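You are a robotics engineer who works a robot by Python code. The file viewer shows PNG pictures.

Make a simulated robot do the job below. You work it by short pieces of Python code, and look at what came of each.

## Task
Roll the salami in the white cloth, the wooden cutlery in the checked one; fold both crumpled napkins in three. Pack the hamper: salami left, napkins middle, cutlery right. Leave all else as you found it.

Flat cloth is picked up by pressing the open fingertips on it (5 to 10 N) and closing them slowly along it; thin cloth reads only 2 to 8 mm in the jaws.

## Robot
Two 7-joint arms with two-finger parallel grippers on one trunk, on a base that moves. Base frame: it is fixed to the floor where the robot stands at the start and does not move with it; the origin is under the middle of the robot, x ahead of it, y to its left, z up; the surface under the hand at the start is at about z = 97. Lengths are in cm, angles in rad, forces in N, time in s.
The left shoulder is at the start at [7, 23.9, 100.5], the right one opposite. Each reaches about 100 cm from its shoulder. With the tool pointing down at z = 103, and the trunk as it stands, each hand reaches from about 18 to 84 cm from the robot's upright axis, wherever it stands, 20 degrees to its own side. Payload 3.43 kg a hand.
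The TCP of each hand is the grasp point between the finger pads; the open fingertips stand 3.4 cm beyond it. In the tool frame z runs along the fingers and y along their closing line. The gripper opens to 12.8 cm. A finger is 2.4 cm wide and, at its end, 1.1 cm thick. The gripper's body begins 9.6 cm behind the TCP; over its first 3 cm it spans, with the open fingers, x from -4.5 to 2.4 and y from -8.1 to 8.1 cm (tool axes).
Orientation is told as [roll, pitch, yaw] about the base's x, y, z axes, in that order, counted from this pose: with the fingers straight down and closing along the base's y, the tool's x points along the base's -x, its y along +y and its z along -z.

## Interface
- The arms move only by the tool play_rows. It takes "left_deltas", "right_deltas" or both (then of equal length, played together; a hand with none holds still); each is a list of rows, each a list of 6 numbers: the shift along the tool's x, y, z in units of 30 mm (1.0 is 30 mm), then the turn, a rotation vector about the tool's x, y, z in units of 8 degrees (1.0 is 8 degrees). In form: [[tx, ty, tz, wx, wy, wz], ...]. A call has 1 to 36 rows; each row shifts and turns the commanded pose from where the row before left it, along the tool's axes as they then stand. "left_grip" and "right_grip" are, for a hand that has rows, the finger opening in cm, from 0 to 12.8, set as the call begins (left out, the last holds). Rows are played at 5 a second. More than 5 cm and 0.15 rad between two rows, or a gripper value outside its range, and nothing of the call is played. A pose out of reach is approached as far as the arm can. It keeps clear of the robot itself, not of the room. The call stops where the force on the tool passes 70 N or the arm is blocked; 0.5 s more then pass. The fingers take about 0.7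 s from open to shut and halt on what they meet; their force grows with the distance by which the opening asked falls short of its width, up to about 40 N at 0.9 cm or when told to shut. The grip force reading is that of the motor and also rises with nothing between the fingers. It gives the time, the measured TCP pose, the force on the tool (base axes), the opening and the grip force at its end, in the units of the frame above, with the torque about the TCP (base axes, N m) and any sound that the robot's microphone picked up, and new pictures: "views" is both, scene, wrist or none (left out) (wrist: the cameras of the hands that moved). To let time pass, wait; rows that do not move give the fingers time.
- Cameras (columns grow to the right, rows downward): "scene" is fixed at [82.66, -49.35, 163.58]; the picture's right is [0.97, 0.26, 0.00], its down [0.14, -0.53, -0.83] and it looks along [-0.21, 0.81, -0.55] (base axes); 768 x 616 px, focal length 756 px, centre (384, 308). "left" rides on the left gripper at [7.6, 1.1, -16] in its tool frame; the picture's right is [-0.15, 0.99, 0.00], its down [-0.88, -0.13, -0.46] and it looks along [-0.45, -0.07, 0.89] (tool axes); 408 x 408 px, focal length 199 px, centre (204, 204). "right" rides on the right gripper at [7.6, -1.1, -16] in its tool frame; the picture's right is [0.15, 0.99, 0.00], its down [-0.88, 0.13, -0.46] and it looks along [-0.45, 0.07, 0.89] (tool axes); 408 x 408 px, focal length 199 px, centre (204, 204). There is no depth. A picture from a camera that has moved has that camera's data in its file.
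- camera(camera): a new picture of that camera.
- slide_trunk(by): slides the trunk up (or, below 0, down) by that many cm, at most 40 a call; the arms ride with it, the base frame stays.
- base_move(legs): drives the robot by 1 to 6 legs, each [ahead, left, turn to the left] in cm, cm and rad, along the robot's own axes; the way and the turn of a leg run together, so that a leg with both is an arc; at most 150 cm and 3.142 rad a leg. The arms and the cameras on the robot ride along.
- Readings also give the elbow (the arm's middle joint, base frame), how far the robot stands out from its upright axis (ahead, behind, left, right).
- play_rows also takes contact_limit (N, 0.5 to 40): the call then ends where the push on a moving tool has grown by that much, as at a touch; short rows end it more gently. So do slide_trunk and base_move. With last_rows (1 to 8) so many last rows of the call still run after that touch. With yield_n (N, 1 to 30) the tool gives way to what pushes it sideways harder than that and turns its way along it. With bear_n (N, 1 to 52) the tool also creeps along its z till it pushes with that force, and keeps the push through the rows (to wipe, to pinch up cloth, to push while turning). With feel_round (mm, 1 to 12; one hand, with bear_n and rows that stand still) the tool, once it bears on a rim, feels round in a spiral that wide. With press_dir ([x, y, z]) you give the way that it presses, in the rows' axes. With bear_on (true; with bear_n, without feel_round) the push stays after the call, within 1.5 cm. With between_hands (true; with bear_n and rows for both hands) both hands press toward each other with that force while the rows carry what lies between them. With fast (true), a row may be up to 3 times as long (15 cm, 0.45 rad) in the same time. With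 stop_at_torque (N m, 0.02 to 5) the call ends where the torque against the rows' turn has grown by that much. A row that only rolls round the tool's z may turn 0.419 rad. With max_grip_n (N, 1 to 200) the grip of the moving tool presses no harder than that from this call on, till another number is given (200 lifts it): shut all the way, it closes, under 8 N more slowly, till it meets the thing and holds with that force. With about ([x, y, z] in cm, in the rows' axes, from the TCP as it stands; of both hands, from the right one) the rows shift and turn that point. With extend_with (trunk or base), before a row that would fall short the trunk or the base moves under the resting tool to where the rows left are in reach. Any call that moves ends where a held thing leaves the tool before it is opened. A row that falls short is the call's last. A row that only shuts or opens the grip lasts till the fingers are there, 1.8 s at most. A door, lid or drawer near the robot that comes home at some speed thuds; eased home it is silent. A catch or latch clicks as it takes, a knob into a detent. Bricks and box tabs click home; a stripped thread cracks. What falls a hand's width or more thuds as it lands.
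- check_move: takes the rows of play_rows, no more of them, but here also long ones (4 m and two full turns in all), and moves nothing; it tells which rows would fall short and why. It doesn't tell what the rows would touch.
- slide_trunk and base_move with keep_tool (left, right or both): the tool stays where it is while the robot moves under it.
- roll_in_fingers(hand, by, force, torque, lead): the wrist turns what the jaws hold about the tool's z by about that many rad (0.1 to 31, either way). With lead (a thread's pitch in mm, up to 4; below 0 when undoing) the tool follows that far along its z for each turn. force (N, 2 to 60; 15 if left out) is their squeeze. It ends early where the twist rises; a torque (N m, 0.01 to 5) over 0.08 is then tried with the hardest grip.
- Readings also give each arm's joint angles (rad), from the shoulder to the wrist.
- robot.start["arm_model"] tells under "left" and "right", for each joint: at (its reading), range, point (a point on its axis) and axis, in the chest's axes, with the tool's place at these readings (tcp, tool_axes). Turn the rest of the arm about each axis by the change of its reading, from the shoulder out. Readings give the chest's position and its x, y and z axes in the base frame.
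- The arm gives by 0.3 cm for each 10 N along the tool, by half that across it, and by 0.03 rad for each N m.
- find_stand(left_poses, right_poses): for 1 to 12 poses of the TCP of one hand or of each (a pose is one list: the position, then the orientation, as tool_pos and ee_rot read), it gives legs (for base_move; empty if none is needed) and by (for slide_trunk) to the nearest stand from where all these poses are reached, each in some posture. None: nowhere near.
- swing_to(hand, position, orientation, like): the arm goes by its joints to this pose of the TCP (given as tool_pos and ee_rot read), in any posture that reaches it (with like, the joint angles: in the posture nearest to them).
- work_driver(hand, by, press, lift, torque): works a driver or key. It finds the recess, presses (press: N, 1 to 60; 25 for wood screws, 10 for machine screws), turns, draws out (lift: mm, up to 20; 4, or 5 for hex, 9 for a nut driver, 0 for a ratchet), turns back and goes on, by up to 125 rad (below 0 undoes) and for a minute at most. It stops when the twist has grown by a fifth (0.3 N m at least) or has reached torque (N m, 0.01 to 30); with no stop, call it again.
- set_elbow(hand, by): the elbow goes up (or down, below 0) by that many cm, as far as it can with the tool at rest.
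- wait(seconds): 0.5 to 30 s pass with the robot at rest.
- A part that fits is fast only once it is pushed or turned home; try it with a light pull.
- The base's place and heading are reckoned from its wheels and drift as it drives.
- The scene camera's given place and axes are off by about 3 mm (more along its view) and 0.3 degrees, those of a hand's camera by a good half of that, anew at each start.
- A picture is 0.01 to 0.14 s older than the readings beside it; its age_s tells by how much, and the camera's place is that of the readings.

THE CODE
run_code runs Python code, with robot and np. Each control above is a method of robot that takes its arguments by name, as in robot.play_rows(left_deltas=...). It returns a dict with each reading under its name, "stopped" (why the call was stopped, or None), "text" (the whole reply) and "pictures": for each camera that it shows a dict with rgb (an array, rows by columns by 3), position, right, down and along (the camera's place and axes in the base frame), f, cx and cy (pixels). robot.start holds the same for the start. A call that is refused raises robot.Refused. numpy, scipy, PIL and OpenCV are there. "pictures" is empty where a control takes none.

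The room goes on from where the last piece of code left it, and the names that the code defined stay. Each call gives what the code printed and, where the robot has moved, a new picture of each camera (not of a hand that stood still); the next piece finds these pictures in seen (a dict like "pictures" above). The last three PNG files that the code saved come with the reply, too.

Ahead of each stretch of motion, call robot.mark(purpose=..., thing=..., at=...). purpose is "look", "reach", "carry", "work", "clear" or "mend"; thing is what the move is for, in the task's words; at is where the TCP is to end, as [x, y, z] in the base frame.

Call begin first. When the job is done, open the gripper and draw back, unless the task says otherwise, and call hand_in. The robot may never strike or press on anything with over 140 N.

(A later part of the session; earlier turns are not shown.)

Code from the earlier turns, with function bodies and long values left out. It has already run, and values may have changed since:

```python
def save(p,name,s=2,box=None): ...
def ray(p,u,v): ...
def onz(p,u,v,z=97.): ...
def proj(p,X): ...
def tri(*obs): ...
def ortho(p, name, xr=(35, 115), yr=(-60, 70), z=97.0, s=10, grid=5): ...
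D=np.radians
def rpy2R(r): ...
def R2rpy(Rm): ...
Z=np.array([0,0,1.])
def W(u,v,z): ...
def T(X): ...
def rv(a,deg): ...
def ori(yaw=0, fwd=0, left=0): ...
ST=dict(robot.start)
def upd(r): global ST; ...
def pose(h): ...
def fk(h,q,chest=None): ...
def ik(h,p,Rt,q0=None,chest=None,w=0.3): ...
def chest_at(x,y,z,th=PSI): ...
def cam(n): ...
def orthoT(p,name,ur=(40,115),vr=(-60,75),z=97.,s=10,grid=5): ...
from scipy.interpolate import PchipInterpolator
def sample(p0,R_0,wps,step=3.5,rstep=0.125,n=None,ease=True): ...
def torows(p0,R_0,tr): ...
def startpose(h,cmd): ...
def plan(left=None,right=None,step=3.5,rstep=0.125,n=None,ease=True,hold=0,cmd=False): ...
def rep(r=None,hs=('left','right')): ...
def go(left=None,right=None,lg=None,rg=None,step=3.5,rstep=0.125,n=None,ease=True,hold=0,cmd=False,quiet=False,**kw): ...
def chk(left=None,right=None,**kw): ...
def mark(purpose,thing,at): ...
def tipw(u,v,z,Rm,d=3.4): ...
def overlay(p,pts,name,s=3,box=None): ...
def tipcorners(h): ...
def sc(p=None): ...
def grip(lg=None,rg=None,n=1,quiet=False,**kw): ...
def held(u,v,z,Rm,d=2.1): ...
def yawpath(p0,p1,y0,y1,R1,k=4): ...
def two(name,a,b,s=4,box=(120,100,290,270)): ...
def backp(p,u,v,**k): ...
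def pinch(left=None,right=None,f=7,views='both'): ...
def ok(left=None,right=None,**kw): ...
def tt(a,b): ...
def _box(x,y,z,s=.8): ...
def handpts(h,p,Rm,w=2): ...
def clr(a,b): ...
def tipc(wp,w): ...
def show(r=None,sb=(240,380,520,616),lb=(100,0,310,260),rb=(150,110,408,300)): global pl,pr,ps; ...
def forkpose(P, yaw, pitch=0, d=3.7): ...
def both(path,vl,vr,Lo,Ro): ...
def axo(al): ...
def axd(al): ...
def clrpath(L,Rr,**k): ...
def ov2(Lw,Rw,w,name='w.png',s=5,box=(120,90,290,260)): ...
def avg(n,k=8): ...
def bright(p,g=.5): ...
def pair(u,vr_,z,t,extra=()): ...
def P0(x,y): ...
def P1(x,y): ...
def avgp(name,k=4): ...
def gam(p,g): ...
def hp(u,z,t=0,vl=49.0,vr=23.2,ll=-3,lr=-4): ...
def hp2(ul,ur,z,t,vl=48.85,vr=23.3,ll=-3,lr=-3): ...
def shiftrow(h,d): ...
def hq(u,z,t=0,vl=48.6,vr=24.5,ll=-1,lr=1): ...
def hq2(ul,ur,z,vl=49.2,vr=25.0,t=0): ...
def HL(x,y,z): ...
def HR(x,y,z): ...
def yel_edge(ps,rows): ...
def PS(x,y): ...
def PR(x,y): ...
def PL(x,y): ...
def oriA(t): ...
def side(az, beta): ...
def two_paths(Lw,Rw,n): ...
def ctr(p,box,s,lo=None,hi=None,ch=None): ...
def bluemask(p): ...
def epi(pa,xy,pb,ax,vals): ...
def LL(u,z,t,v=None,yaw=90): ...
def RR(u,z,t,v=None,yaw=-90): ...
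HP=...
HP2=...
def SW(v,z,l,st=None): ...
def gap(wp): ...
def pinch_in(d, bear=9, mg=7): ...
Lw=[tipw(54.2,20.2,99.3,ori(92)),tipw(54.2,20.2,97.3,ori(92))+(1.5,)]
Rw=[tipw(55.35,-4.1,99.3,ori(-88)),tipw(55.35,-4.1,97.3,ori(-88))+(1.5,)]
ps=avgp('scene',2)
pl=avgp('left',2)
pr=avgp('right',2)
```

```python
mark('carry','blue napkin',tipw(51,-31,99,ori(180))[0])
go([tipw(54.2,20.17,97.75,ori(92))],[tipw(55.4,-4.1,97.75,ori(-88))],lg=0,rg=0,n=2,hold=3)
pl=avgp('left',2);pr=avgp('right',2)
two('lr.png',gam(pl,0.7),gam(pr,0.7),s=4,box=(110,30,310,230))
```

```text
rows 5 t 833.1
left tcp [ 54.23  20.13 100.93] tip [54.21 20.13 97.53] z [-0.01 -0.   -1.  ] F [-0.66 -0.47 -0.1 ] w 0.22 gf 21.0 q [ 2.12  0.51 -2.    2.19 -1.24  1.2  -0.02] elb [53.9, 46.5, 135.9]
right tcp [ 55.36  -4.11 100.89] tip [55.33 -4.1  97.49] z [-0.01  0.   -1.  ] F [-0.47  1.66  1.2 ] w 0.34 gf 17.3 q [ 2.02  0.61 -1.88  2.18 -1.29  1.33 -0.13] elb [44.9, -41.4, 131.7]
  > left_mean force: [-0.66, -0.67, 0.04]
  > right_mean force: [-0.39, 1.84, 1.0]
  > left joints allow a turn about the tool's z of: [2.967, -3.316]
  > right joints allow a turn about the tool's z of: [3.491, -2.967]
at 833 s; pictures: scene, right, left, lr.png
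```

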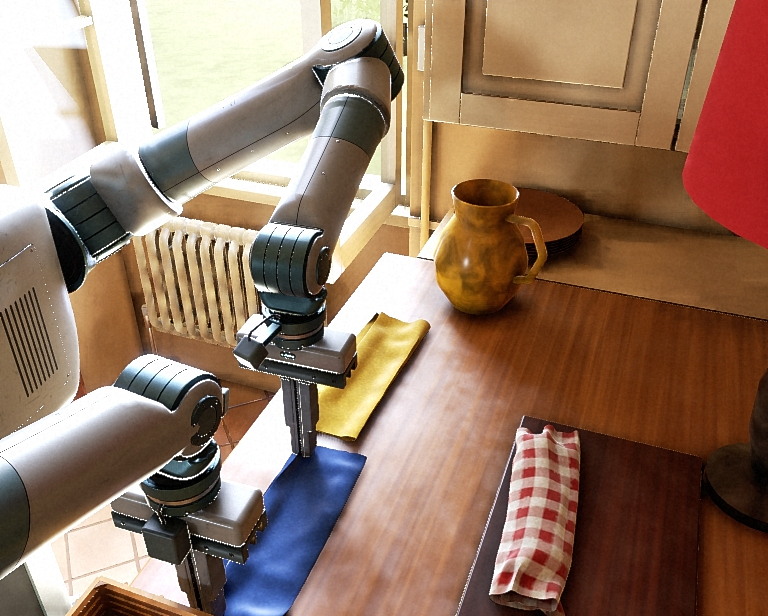

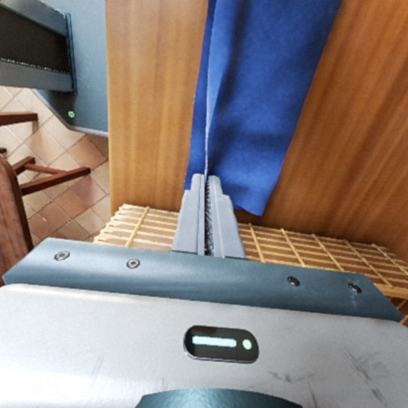

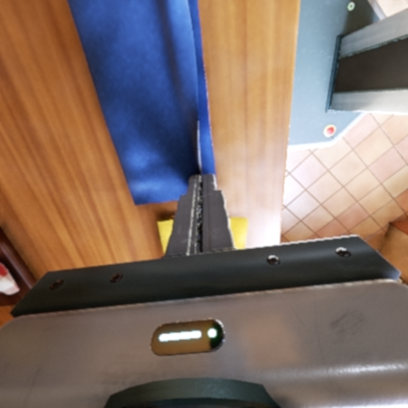

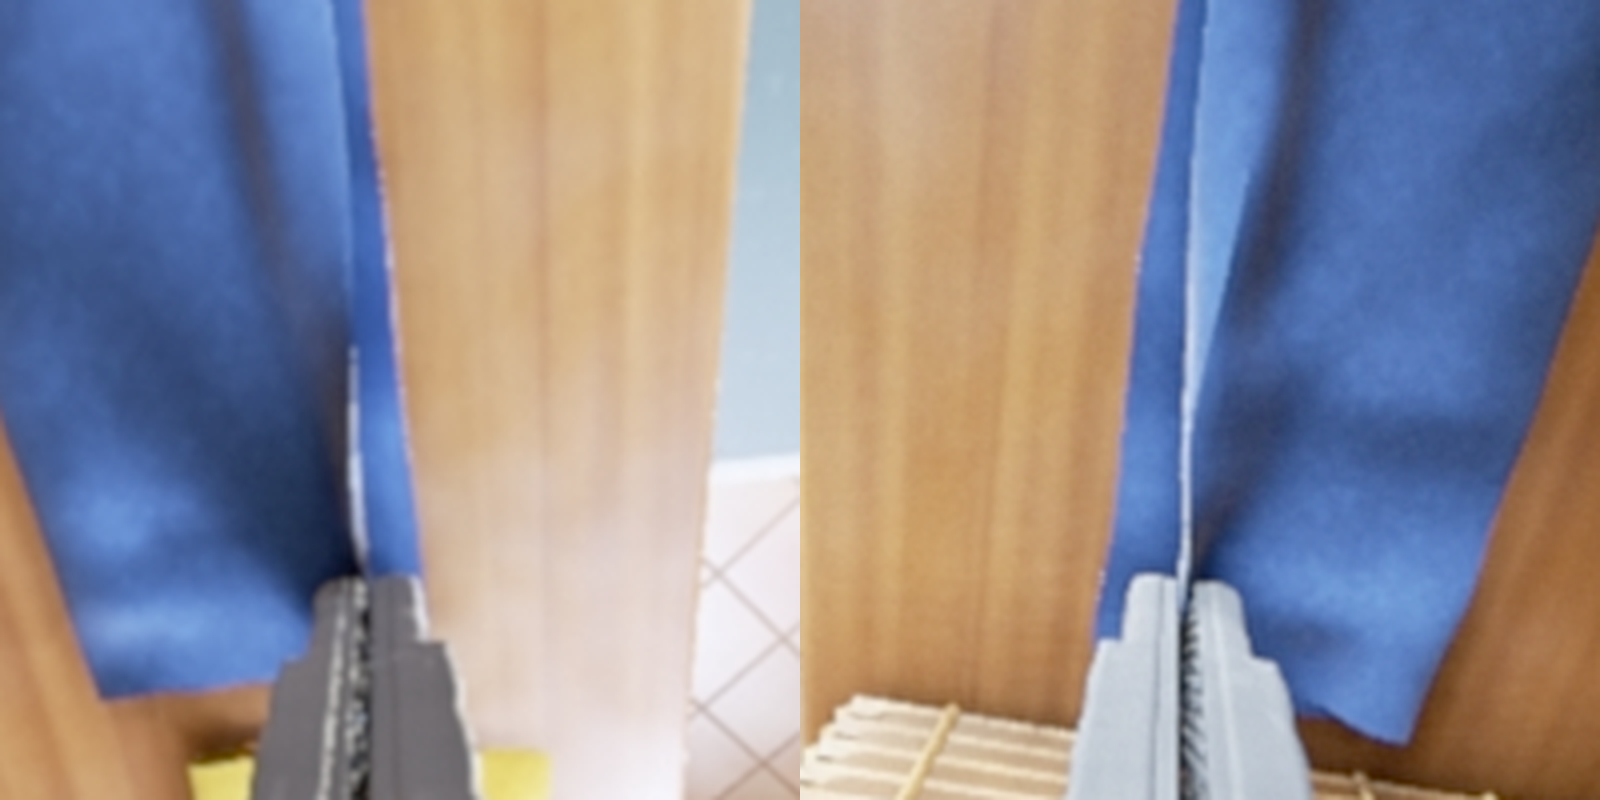

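```python
HALF=12.15
def pair(uc,vc,z,ang=0,tilt=0,half=None,ll=1,lr=1,st=None,dz=0):
    half=HALF if half is None else half
    Q=rv(Z,ang);du,dv=-np.sin(D(ang))*half,np.cos(D(ang))*half
    e=(st,) if st else ()
    return tipw(uc+du,vc+dv,z+dz,Q@ori(90,tilt,-ll))+e,tipw(uc-du,vc-dv,z-dz,Q@ori(-90,tilt,lr))+e
def split(ps_): return [a for a,b in ps_],[b for a,b in ps_]
Lw,Rw=split([pair(57.3,8.0,101.3,2.8,0,st=2.5),pair(60.5,8,105.5,2.8),pair(61.5,8,113,4),pair(61.5,8,122.5,8)])
if ok(Lw,Rw):
    go(Lw,Rw,hold=2)
    ps=avgp('scene',3);pl=avgp('left',3);pr=avgp('right',3)
    save(gam(ps,0.5),'s.png',3,box=(120,250,440,616))
    two('lr.png',gam(pl,0.7),gam(pr,0.7),s=3,box=(80,0,330,250))
for sh in (0,6,10.5):
    P_=[pair(62,-5+sh,122.5,35),pair(63,-22+sh,122.5,70),pair(63.2,-35+sh,121,90),pair(63.2,-35+sh,114,90),pair(63.2,-23.5+sh,105,90),pair(63.2,-31.5+sh,99,90,10),pair(63.2,-34.3+sh,99,90,5)]
    print(sh,ok(*split(P_)))
```

```text
rows 12 t 835.6
left tcp [ 59.83  20.14 125.91] tip [ 59.83  20.07 122.51] z [ 0.   -0.02 -1.  ] F [ 0.26 -2.59 -0.8 ] w 0.22 gf 20.7 q [ 2.37  0.47 -1.81  1.68 -0.85  1.64 -0.29] elb [48.1, 45.5, 144.6]
right tcp [ 63.28  -4.15 125.86] tip [ 63.26  -4.08 122.46] z [-0.01  0.02 -1.  ] F [-0.82  2.13  0.7 ] w 0.34 gf 17.2 q [ 2.25  0.51 -1.68  1.58 -0.96  1.76 -0.59] elb [42.4, -36.9, 140.9]
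  > left_mean force: [-0.27, -1.83, 0.41]
  > right_mean force: [-0.62, 1.89, 1.36]
  > left joints allow a turn about the tool's z of: [2.967, -3.84]
  > right joints allow a turn about the tool's z of: [4.014, -2.443]
CHECK: left hand would fall short: row 12, 13, 14, 15, 16, 17 (row 12: the arm would meet the robot's body; short by 3.4 cm and 0.087 rad; no clear posture reaches the last pose from here; it does with the base 0.0 cm ahead and -20.0 to the left; with extend_with the robot looks for a place from which the rows are in reach)
0 False
CHECK: left hand would fall short: row 12, 13, 14, 15, 16 (row 12: the arm would meet the robot's body; short by 0.7 cm and 0.017 rad; no clear posture reaches the last pose from here; it does with the base 0.0 cm ahead and -20.0 to the left; it does with the tool turned by [-0.524, 0.052, -0.017] rad about the base axes; with extend_with the robot looks for a place from which the rows are in reach)
6 False
CHECK: left hand would fall short: row 13, 14, 15, 16 (row 13: the arm would meet the robot's body; short by 1.0 cm and 0.017 rad; no clear posture reaches the last pose from here; it does with the base -7.1 cm ahead and -7.1 to the left; it does with the tool turned by [-0.262, 0.017, 0.0] rad about the base axes; with extend_with the robot looks for a place from which the rows are in reach)
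10.5 False
at 837 s; pictures: scene, right, left, s.png, lr.png
```

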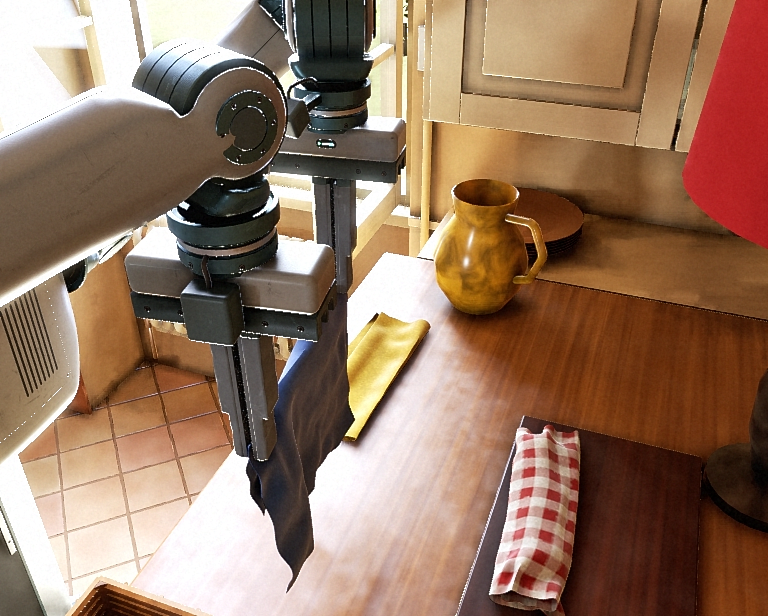

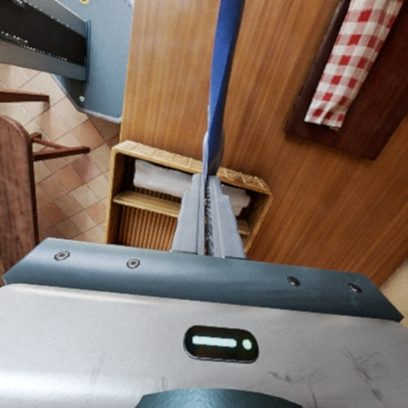

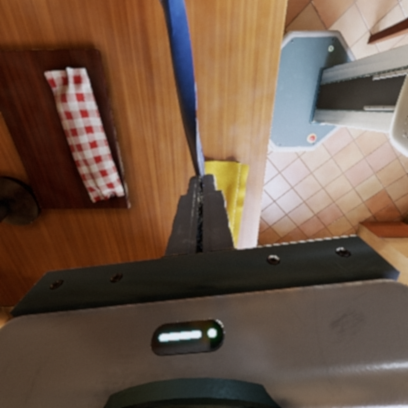

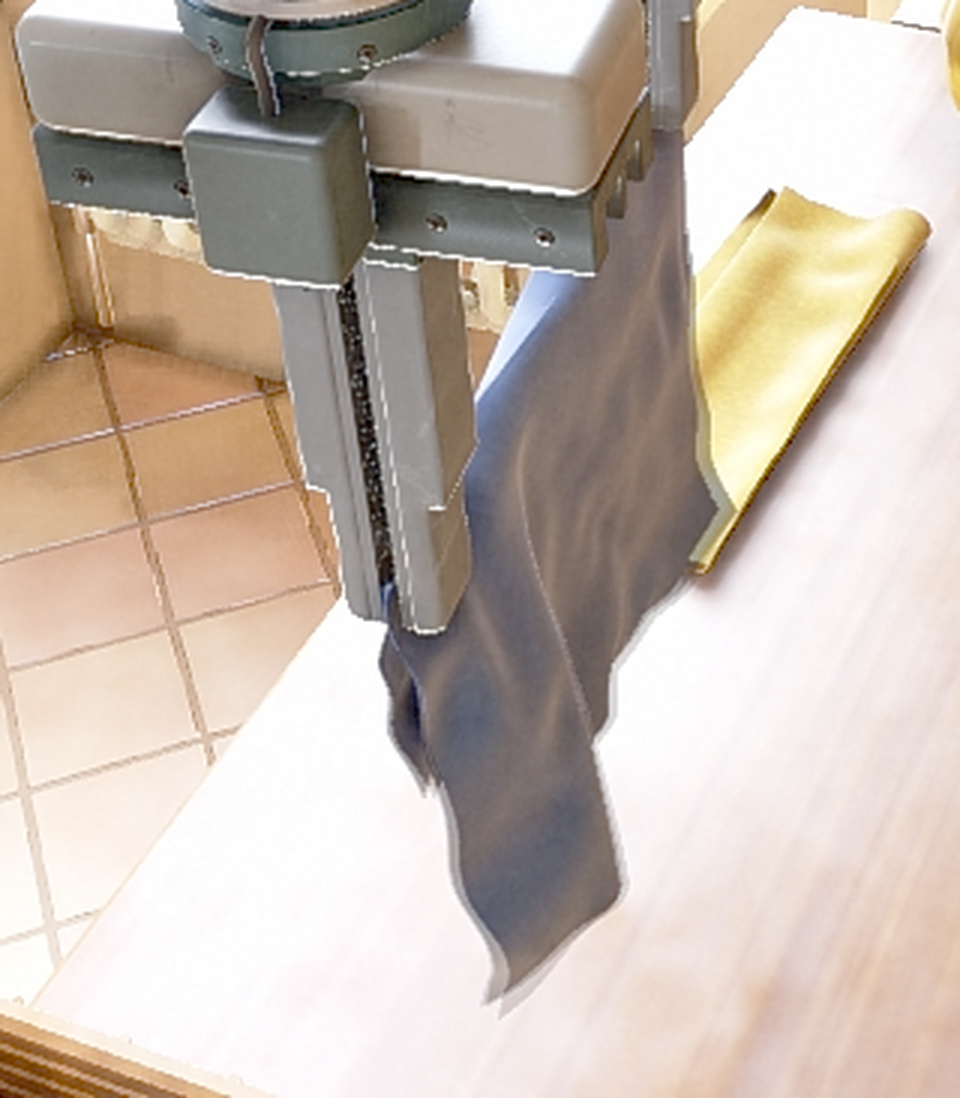

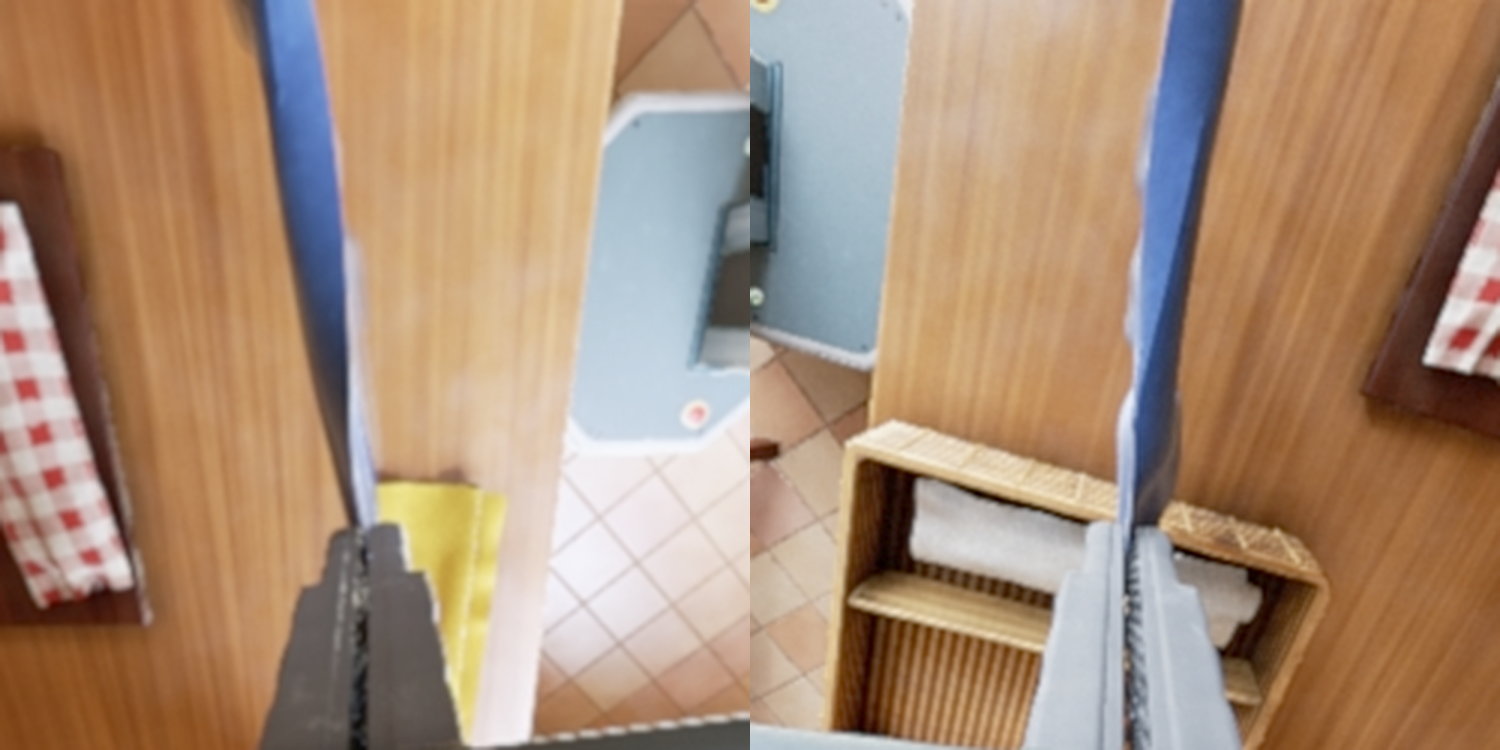

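```python
HALF=12.08
def chk(P_):
    Lw,Rw=split(P_)
    out={h+'_deltas':torows(*pose(h),sample(*pose(h),w,n=36)) for h,w in(('left',Lw),('right',Rw))}
    t=robot.check_move(**out)['text'];return 'ok' if 'every row is in reach' in t else t[:150]
for b,sh in ((0,10.5),(0,12.5),(0,14.5),(2,12.5)):
  for t in (0,-10):
    P_=[pair(62+b,-5+sh,122.5,35,t/2),pair(63+b,-22+sh,122.5,70,t),pair(63.2+b,-35+sh,121,90,t),pair(63.2+b,-35+sh,114,90,t),pair(63.2+b,-23.5+sh,105,90),pair(63.2+b,-31.5+sh,99,90,10),pair(63.2+b,-34.3+sh,99,90,5)]
    print(b,sh,t,chk(P_))
print(ST['chest'] if 'chest' in ST else [k for k in ST])
```

```text
0 10.5 0 left hand would fall short: row 18, 19, 20, 21 (row 18: the arm would meet the robot's body; short by 2.2 cm and 0.035 rad; no clear posture reaches t
0 10.5 -10 left hand would fall short: row 19, 20, 21, 34 (row 19: the arm would meet the robot's body; short by 0.9 cm and 0.017 rad; no clear posture reaches t
0 12.5 0 left hand would fall short: row 18, 19, 20, 21 (row 18: the arm would meet the robot's body; short by 1.0 cm and 0.017 rad; no clear posture reaches t
0 12.5 -10 left hand would fall short: row 20, 34 (row 20: the arm would meet the robot's body; short by 1.1 cm and 0.017 rad; no clear posture reaches the last 
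0 14.5 0 left hand would fall short: row 19, 20, 21 (row 19: the arm would meet the robot's body; short by 2.0 cm and 0.035 rad; no clear posture reaches the l
0 14.5 -10 left hand would fall short: row 33, 35 (row 33: the arm would meet the robot's body; short by 0.6 cm and 0.017 rad; no clear posture reaches the last 
2 12.5 0 left hand would fall short: row 18, 19, 20, 21 (row 18: the arm would meet the robot's body; short by 1.0 cm and 0.017 rad; no clear posture reaches t
2 12.5 -10 left hand would fall short: row 20, 34, 36 (row 20: the arm would meet the robot's body; short by 1.1 cm and 0.017 rad; no clear posture reaches the l
['stopped', 'text', 't', 'left_tool_pos', 'left_ee_rot', 'left_force', 'left_wrist_torque', 'left_gripper_width', 'left_grasp_force', 'left_joint angles', 'left_elbow', 'right_tool_pos', 'right_ee_rot', 'right_force', 'right_wrist_torque', 'right_gripper_width', 'right_grasp_force', 'right_joint angles', 'right_elbow', 'trunk travel left (down, up)', 'robot x, y, heading', 'stands out', 'chest position', 'chest axes', 'pictures', 'arm_model', "left joints allow a turn about the tool's z of", 'left_mean force', 'right_mean force', "right joints allow a turn about the tool's z of", 'stopped in row 6 (left hand)', 'right hand out of reach, approached as far as the arm can', 'stopped in row 14 (right hand)', 'stopped in row 7 (left hand)', 'stopped in row 8 (left hand)', 'stopped in row 4 (left hand)', 'stopped in row 6 (right hand)', 'stopped in row 10 (left hand)', 'stopped in row 9 (left hand)']
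at 838 s; pictures: scene
```

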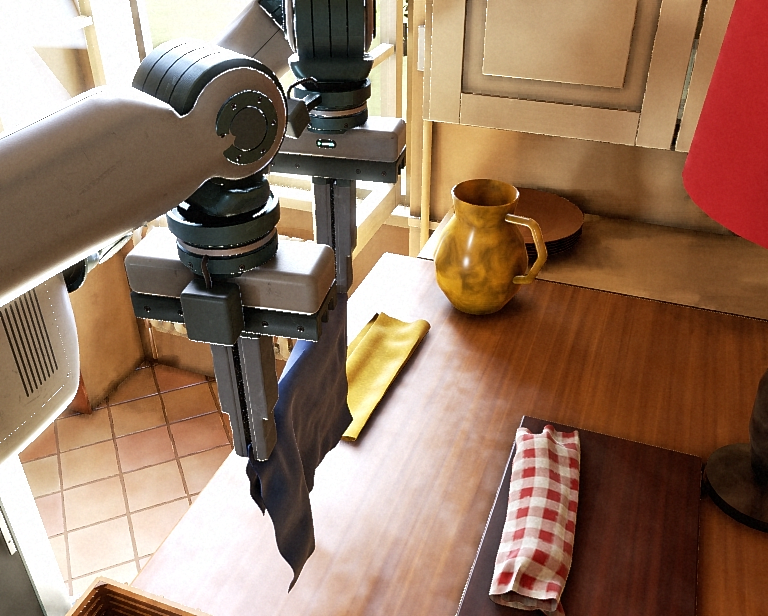

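```python
print(T(ST['chest position']),ST['robot x, y, heading'],ST['trunk travel left (down, up)'])
def chk2(Lw,Rw,full=False):
    out={h+'_deltas':torows(*pose(h),sample(*pose(h),w,n=24)) for h,w in(('left',Lw),('right',Rw))}
    t=robot.check_move(**out)['text'];return 'ok' if 'every row is in reach' in t else (t if full else t[:135])
away=[tipw(55,-40,122,ori(-90)),tipw(45,-65,122,ori(-90))]
for sh in (8,12,16,20):
    P_=[pair(62,-5+sh,122.5,35),pair(63,-22+sh,122.5,70),pair(63.2,-35+sh,121,90),pair(63.2,-35+sh,114,90),pair(63.2,-36+sh,99,90)]
    Lw,Rw=split(P_)
    print(sh,'alone',chk2(Lw,away));print(sh,'both',chk2(Lw,Rw))
```

```text
[  8.66   9.36 116.72] [9.08, 8.71, -0.102] [-64.8, 29.2]
8 alone left hand would fall short: row 13, 14, 15, 16 (row 13: the arm would meet the robot's body; short by 1.1 cm and 0.017 rad; no clear po
8 both left hand would fall short: row 13, 14, 15, 16 (row 13: the arm would meet the robot's body; short by 1.1 cm and 0.017 rad; no clear po
12 alone left hand would fall short: row 14, 15, 16 (row 14: the arm would meet the robot's body; short by 2.2 cm and 0.035 rad; no clear postur
12 both left hand would fall short: row 14, 15, 16 (row 14: the arm would meet the robot's body; short by 2.2 cm and 0.035 rad; no clear postur
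16 alone left hand would fall short: row 15, 16 (row 15: the arm would meet the robot's body; short by 1.2 cm and 0.017 rad; another posture of 
16 both left hand would fall short: row 15, 16 (row 15: the arm would meet the robot's body; short by 1.2 cm and 0.017 rad; another posture of 
20 alone right hand would fall short: row 18, 19, 20, 21, 22, 23, 24 (row 18: joint 1, 6 at its end (1 is at the shoulder); short by 0.4 cm and 
20 both ok
at 838 s; pictures: scene
```

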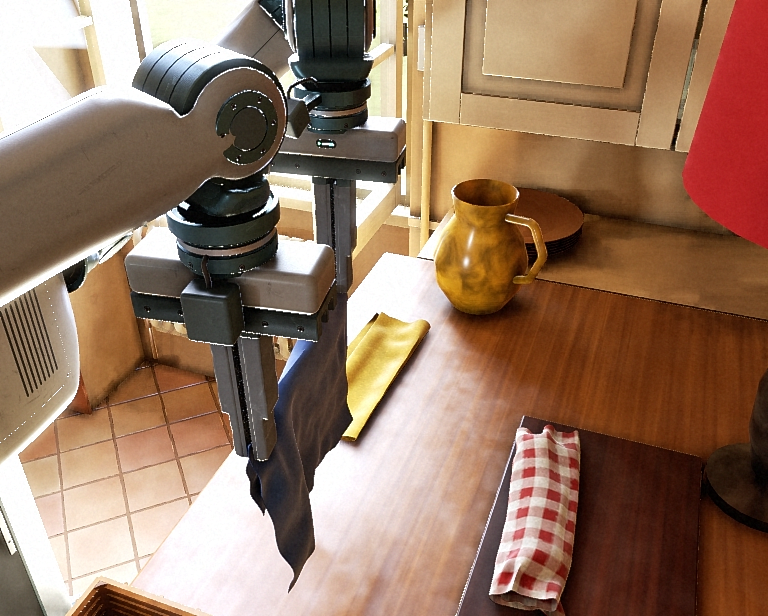

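```python
def lay_path(sh,dz,b=0):
    return [pair(62+b,-5+sh,122.5-dz,35),pair(63+b,-22+sh,122.5-dz,70),pair(63.2+b,-36+sh,121-dz,90,-3),pair(63.2+b,-35+sh,114-dz,90,-3),pair(63.2+b,-23.5+sh,105-dz,90),pair(63.2+b,-31.5+sh,99-dz,90,10),pair(63.2+b,-34.3+sh,99-dz,90,5)]
for dz in (8,15):
    for sh in (10,14,18):
        print(dz,sh,chk(lay_path(sh,dz)))
print('yellow pick')
for dz in (0,8,15):
    for sh in (14,18):
        P_=[pair(54,25+sh,110-dz,0),pair(53.5,37.5+sh,97.3-dz,-3),pair(59,37.5+sh,106-dz,0),pair(60,33+sh,122-dz,0),pair(61,10+sh,122-dz,20)]
        print(dz,sh,chk(P_))
```

```text
8 10 left hand would fall short: row 18, 19, 20, 21, 34 (row 18: the arm would meet the robot's body; short by 1.1 cm and 0.017 rad; no clear posture reach
8 14 left hand would fall short: row 20 (row 20: the arm would meet the robot's body; short by 2.5 cm and 0.052 rad; no clear posture reaches the last pose
8 18 left hand would fall short: row 34 (row 34: the arm would meet the robot's body; short by 0.9 cm and 0.017 rad; another posture of the arm reaches the
15 10 left hand would fall short: row 19, 20, 21, 22 (row 19: the arm would meet the robot's body; short by 1.0 cm and 0.017 rad; no clear posture reaches t
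15 14 left hand would fall short: row 21, 35 (row 21: the arm would meet the robot's body; short by 1.0 cm and 0.017 rad; no clear posture reaches the last 
15 18 ok
yellow pick
0 14 right hand would fall short: row 18, 21, 22, 23, 24 (row 18: the arm would meet the robot's body; short by 0.7 cm and 0.0 rad; the last pose is in rea
0 18 right hand would fall short: row 16, 17, 18, 19, 21, 22, 24 (row 16: the arm would meet the robot's body; short by 0.9 cm and 0.0 rad; the last pose i
8 14 right hand would fall short: row 22 (row 22: joint 2 at its end (1 is at the shoulder); short by 2.0 cm and 0.017 rad; another posture of the arm reac
8 18 right hand would fall short: row 17, 18, 19, 21 (row 17: joint 2 at its end (1 is at the shoulder); short by 0.8 cm and 0.0 rad; the last pose is in r
15 14 ok
15 18 right hand would fall short: row 18, 19, 20, 22 (row 18: joint 2 at its end (1 is at the shoulder); short by 2.0 cm and 0.0 rad; the last pose is in r
at 838 s; pictures: scene
```

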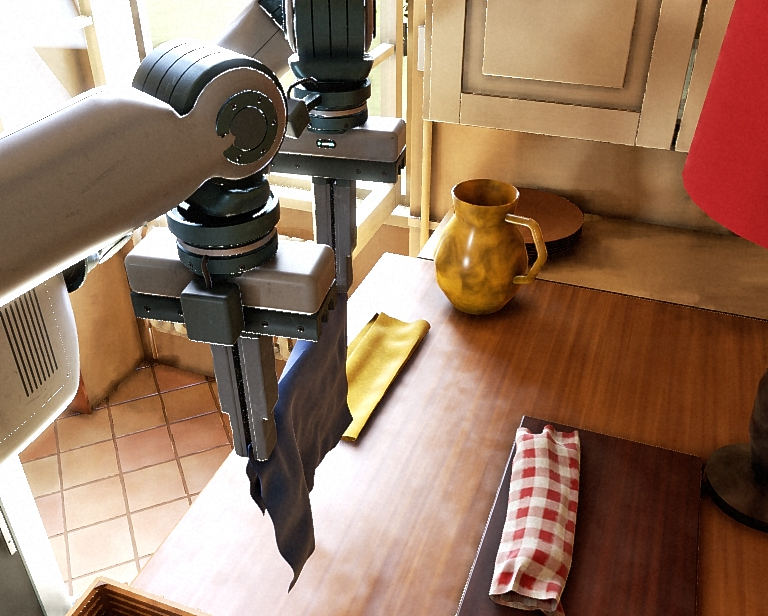

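```python
for dz in (0,8):
    for sh in (21,23):
        print(dz,sh,chk(lay_path(sh,dz)))
        P_=[pair(62,-5+sh,116-dz,35,half=11.5,ll=3,lr=3),pair(63,-25+sh,116-dz,70,half=11.5,ll=3,lr=3),pair(63.2,-45+sh,114-dz,90,-12,half=11.5,ll=3,lr=3),pair(63.2,-45+sh,106-dz,90,-12,half=11.5,ll=3,lr=3),pair(63.2,-41+sh,99-dz,90,-6,half=11.5,ll=3,lr=3)]
        print('  cutlery',chk(P_))
pr=avgp('right',3);pl=avgp('left',3)
save(gam(pr,0.8),'r.png',6,box=(0,0,160,200))
save(gam(HP[1],0.8),'r1.png',6,box=(0,0,160,200))
save(gam(HP2[1],0.8),'r2.png',6,box=(0,0,160,200))
PRB=pr
```

```text
0 21 ok
  cutlery left hand would fall short: row 27 (row 27: the arm would meet the robot's body; short by 1.2 cm and 0.035 rad; another posture of the arm reaches the
0 23 ok
  cutlery ok
8 21 ok
  cutlery ok
8 23 ok
  cutlery ok
at 838 s; pictures: scene, r.png, r1.png, r2.png
```

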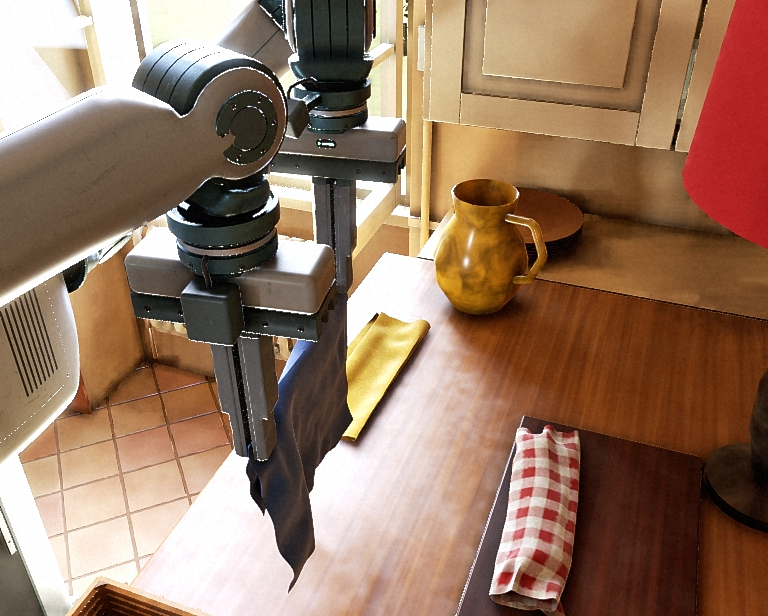

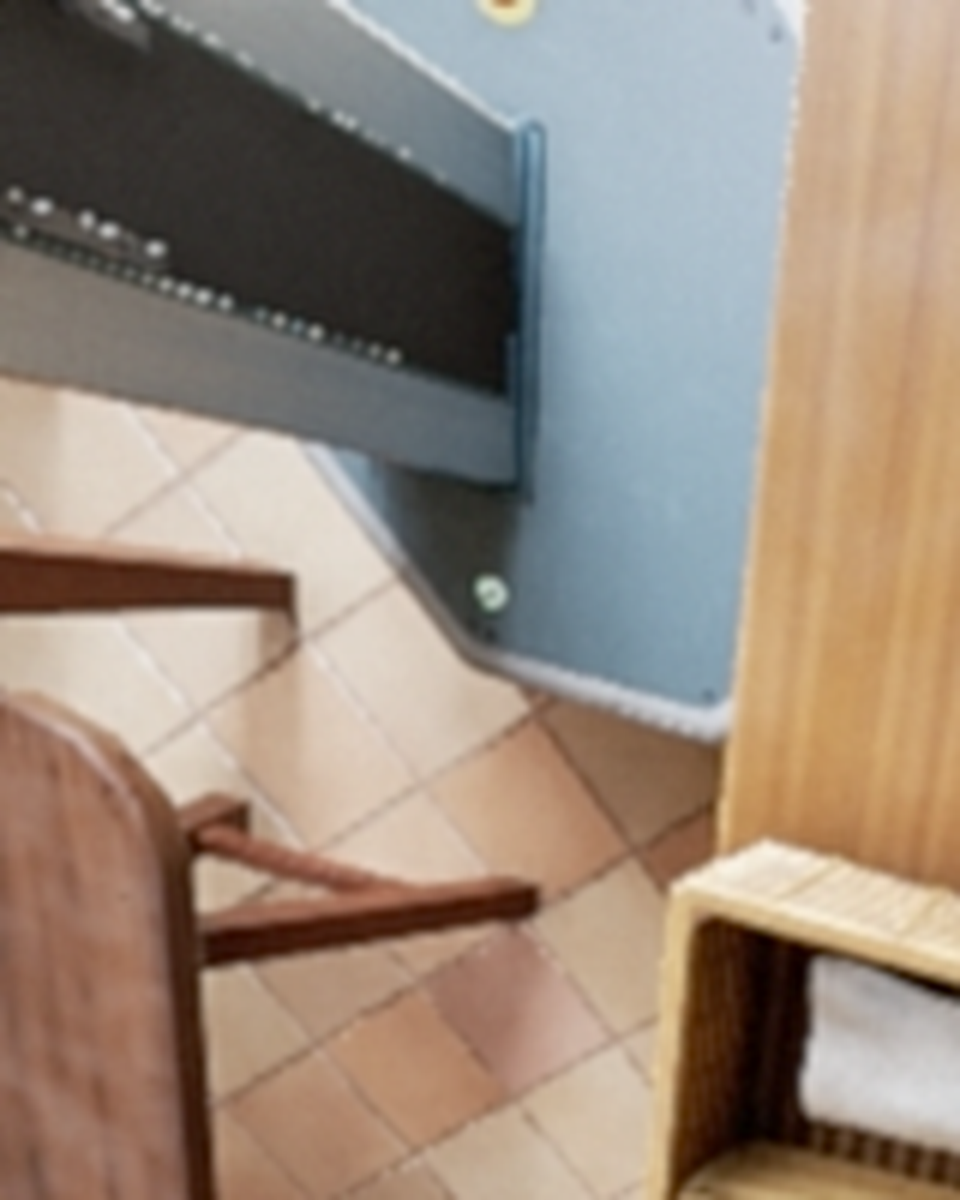

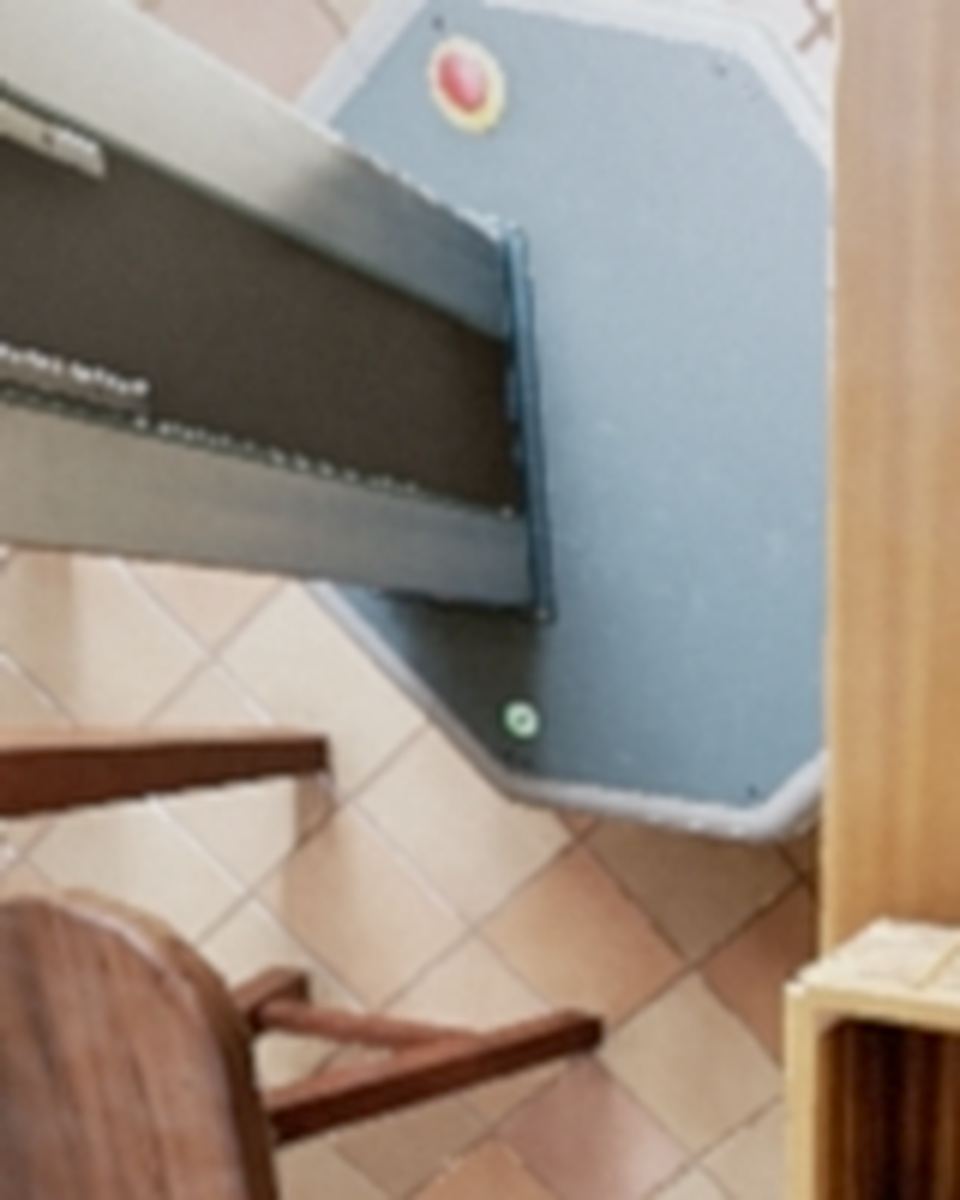

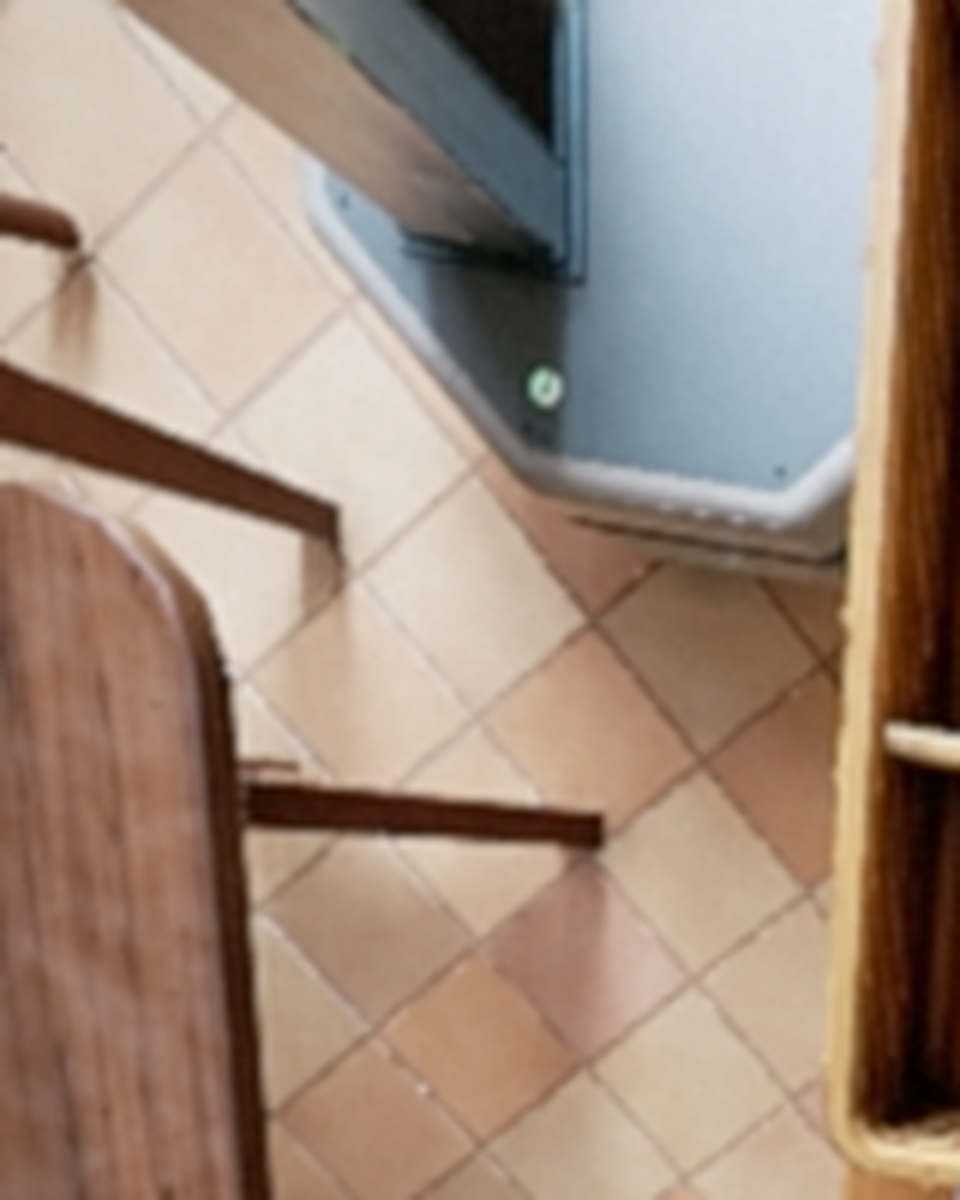

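```python
a,b,c=PRB,HP[1],HP2[1]
for nm,(x,y,z) in dict(baseRR=((468,655),(505,790),(520,480)),baseFR=((715,742),(775,840),(800,530)),foot=((537,893),(600,1025),(603,830)),foot2=((292,590),(328,755),(340,525)),seat=((120,735),(185,935),(140,535))).items():
    x,y,z=[np.array(k)/6 for k in(x,y,z)]
    print(nm,tt((b,*y),(c,*z)),tt((a,*x),(c,*z)))
print('seat edge',[backp(c,x/6,y/6,z_=45).round(1) for x,y in((20,485),(140,535),(215,630),(240,800),(265,1150))])
print('leg top',backp(c,245/6,805/6,z_=25).round(1),'base rear',backp(c,305/6,205/6,z_=20).round(1))
```

```text
baseRR (array([ -3.57, -16.95,  23.81]), 0.1) (array([ -3.98, -16.81,  23.07]), 0.08)
baseFR (array([ 19.94, -17.52,  25.68]), 0.09) (array([ 19.6 , -17.51,  26.01]), 0.34)
foot (array([ -8.79, -45.07,  -1.08]), 0.05) (array([ -9.43, -45.12,  -2.24]), 0.13)
foot2 (array([-33.22, -19.47,   1.29]), 0.03) (array([-34.04, -19.32,   0.2 ]), 0.12)
seat (array([-18.35, -27.87,  43.11]), 0.79) (array([-21.14, -27.52,  40.38]), 0.31)
seat edge [array([-25.3, -26.1,  45. ]), array([-17.8, -28. ,  45. ]), array([-13.5, -33.2,  45. ]), array([-12.8, -44.4,  45. ]), array([-13.3, -70.6,  45. ])]
leg top [-27.3 -46.1  25. ] base rear [-22.1   0.9  20. ]
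at 838 s; pictures: none, as the robot has not moved
```

```python
mark('carry','blue napkin',W(59.8,-0.9,125.9))
r=upd(robot.base_move(legs=[[0,-21,0]]));rep(r);print(r['robot x, y, heading'],T(r['chest position']))
pl=avgp('left',3);pr=avgp('right',3);ps=avgp('scene',2)
two('lr.png',gam(pl,0.8),gam(pr,0.8),s=2,box=(0,0,408,300))
```

```text
left tcp [ 59.79  -0.36 125.92] tip [ 59.8   -0.43 122.52] z [ 0.   -0.02 -1.  ] F [-0.24 -1.63  0.1 ] w 0.22 gf 20.7 q [ 2.37  0.47 -1.81  1.68 -0.85  1.64 -0.29] elb [45.8, 25.0, 144.7]
right tcp [ 63.4  -24.6  125.86] tip [ 63.38 -24.54 122.46] z [-0.01  0.02 -1.  ] F [-1.18  2.7   0.2 ] w 0.34 gf 16.7 q [ 2.25  0.51 -1.68  1.58 -0.96  1.76 -0.59] elb [40.7, -57.5, 140.9]
[7.22, -12.13, -0.09] [  8.76 -11.44 116.72]
at 841 s; pictures: scene, right, left, lr.png
```

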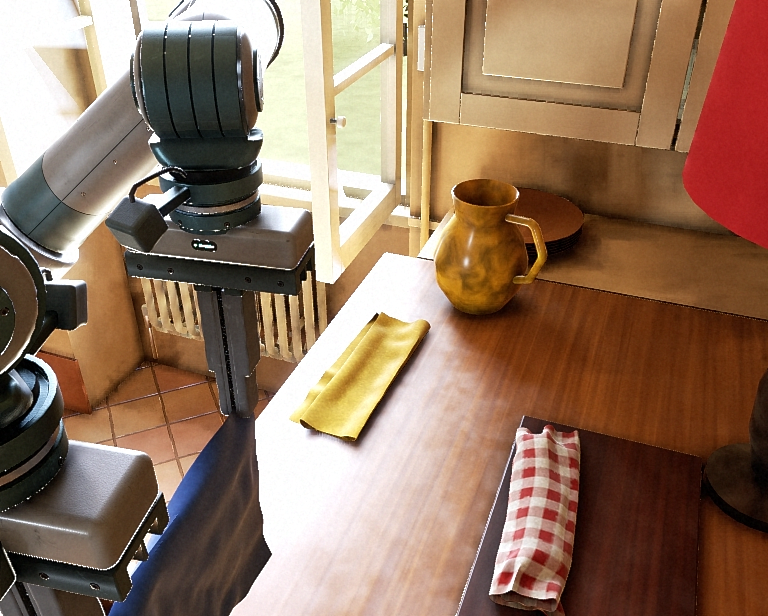

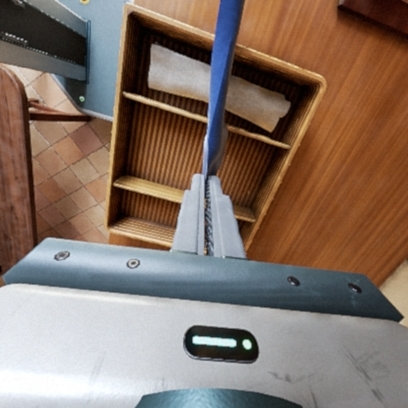

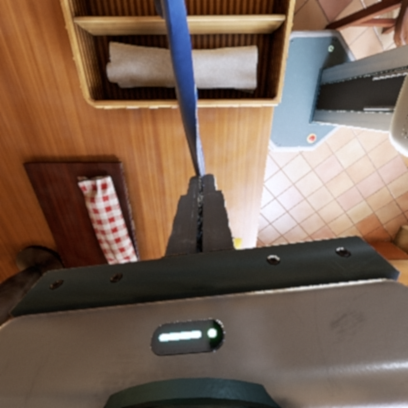

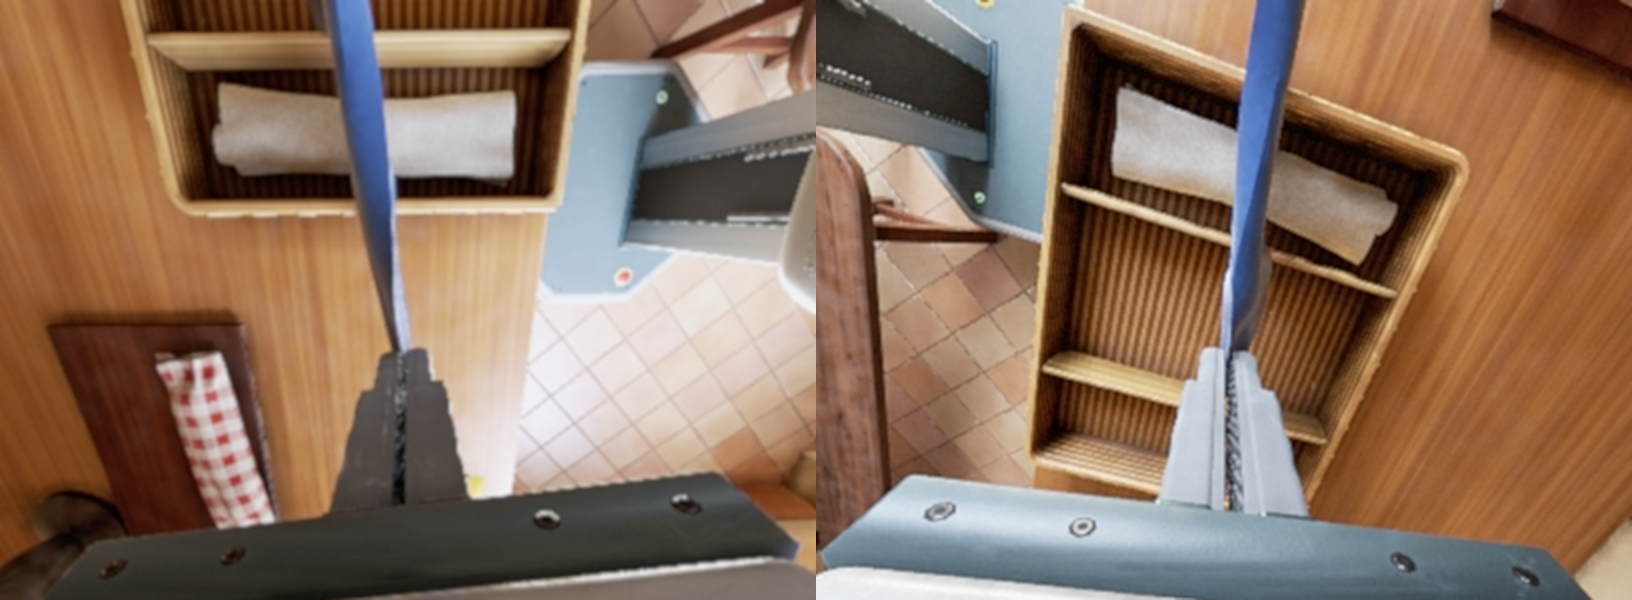

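```python
for nm,(x,y) in dict(d1n=(124,93.5),d1f=(289.5,146.5),d2n=(114.3,185),d2f=(255,220.5)).items(): print(nm,backp(pr,x,y,z_=103.85).round(2))
print('left cam',backp(pl,74.5,17.5,z_=103.85).round(2),backp(pl,284.5,16.5,z_=103.85).round(2))
Lw,Rw=split([pair(62.3,-20,123,35),pair(63,-29,122.8,68),pair(63.2,-34.5,121.5,90,-3)])
print(chk([pair(62.3,-20,123,35),pair(63,-29,122.8,68),pair(63.2,-34.5,121.5,90,-3),pair(63.2,-35,114,90,-3),pair(63.2,-23.5,105,90),pair(63.2,-31.5,99,90,10),pair(63.2,-34.3,99,90,5)]))
def gopair(P_,n,hold=0,**kw):
    # interpolate the pair's parameters, so that the spacing stays constant
    A=np.array(P_,float);d=np.r_[0,np.cumsum(np.maximum(np.linalg.norm(np.diff(A[:,:3],axis=0),axis=1)+0.21*np.abs(np.diff(A[:,3])),0.25*np.abs(np.diff(A[:,4]))+1e-3))]
    f=PchipInterpolator(d,A);wt=np.ones(n);wt[0]=.5;wt[-1]=.35;wt[-2]=.75
    X=f(np.cumsum(wt)/wt.sum()*d[-1]);Lw,Rw=split([pair(*x) for x in X])
    a=dict(left_deltas=torows(*pose('left'),Lw)+[[0.]*6]*hold,right_deltas=torows(*pose('right'),Rw)+[[0.]*6]*hold)
    t=robot.check_move(**a)['text']
    if 'every row is in reach' not in t: print('CHECK',t);return None
    r=upd(robot.play_rows(**a,**kw));rep(r);return r
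def cur():
    a,b=[T(pose(h)[0]+pose(h)[1][:,2]*3.4) for h in('left','right')];c=(a+b)/2;d=a-b
    ang=np.degrees(np.arctan2(-d[0],d[1]));zz=T(pose('left')[1][:,2]+pose('right')[1][:,2])/2
    return [c[0],c[1],c[2],ang,np.degrees(np.arcsin(zz@np.array([np.cos(D(ang)),np.sin(D(ang)),0])))]
print(np.round(cur(),2))
mark('carry','blue napkin',pair(63.2,-31.3,99,90)[0][0])
r=gopair([cur(),[62.3,-20,123,35,0],[63,-29,122.8,68,0],[63.2,-34.2,121.5,90,-2]],18,hold=3)
pl=avgp('left',3);pr=avgp('right',3)
two('lr.png',gam(pl,0.8),gam(pr,0.8),s=3,box=(60,0,340,270))
```

```text
d1n [ 47.79 -19.47 103.85]
d1f [ 78.52 -19.46 103.85]
d2n [ 47.76 -36.52 103.85]
d2f [ 78.59 -36.19 103.85]
left cam [ 78.63 -19.72 103.85] [ 47.86 -19.56 103.85]
ok
[ 61.59 -12.49 122.49   8.46  -0.14]
left tcp [ 50.99 -34.13 124.94] tip [ 51.06 -34.25 121.54] z [ 0.02 -0.04 -1.  ] F [0.79 0.18 1.5 ] w 0.22 gf 20.8 q [ 2.47 -0.23 -1.78  1.27 -0.63  1.46  1.37] elb [41.0, -4.5, 148.3]
right tcp [ 75.31 -34.09 124.92] tip [ 75.26 -34.2  121.52] z [-0.02 -0.03 -1.  ] F [-1.73  0.23  1.5 ] w 0.34 gf 17.1 q [ 2.17  0.46 -1.8   1.16 -1.12  1.87 -2.45] elb [43.3, -56.2, 138.6]
  > left_mean force: [0.31, 0.05, 0.73]
  > right_mean force: [-1.41, 0.53, 1.05]
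  > left joints allow a turn about the tool's z of: [4.712, -0.524]
  > right joints allow a turn about the tool's z of: [5.76, -0.524]
at 847 s; pictures: scene, right, left, lr.png
```

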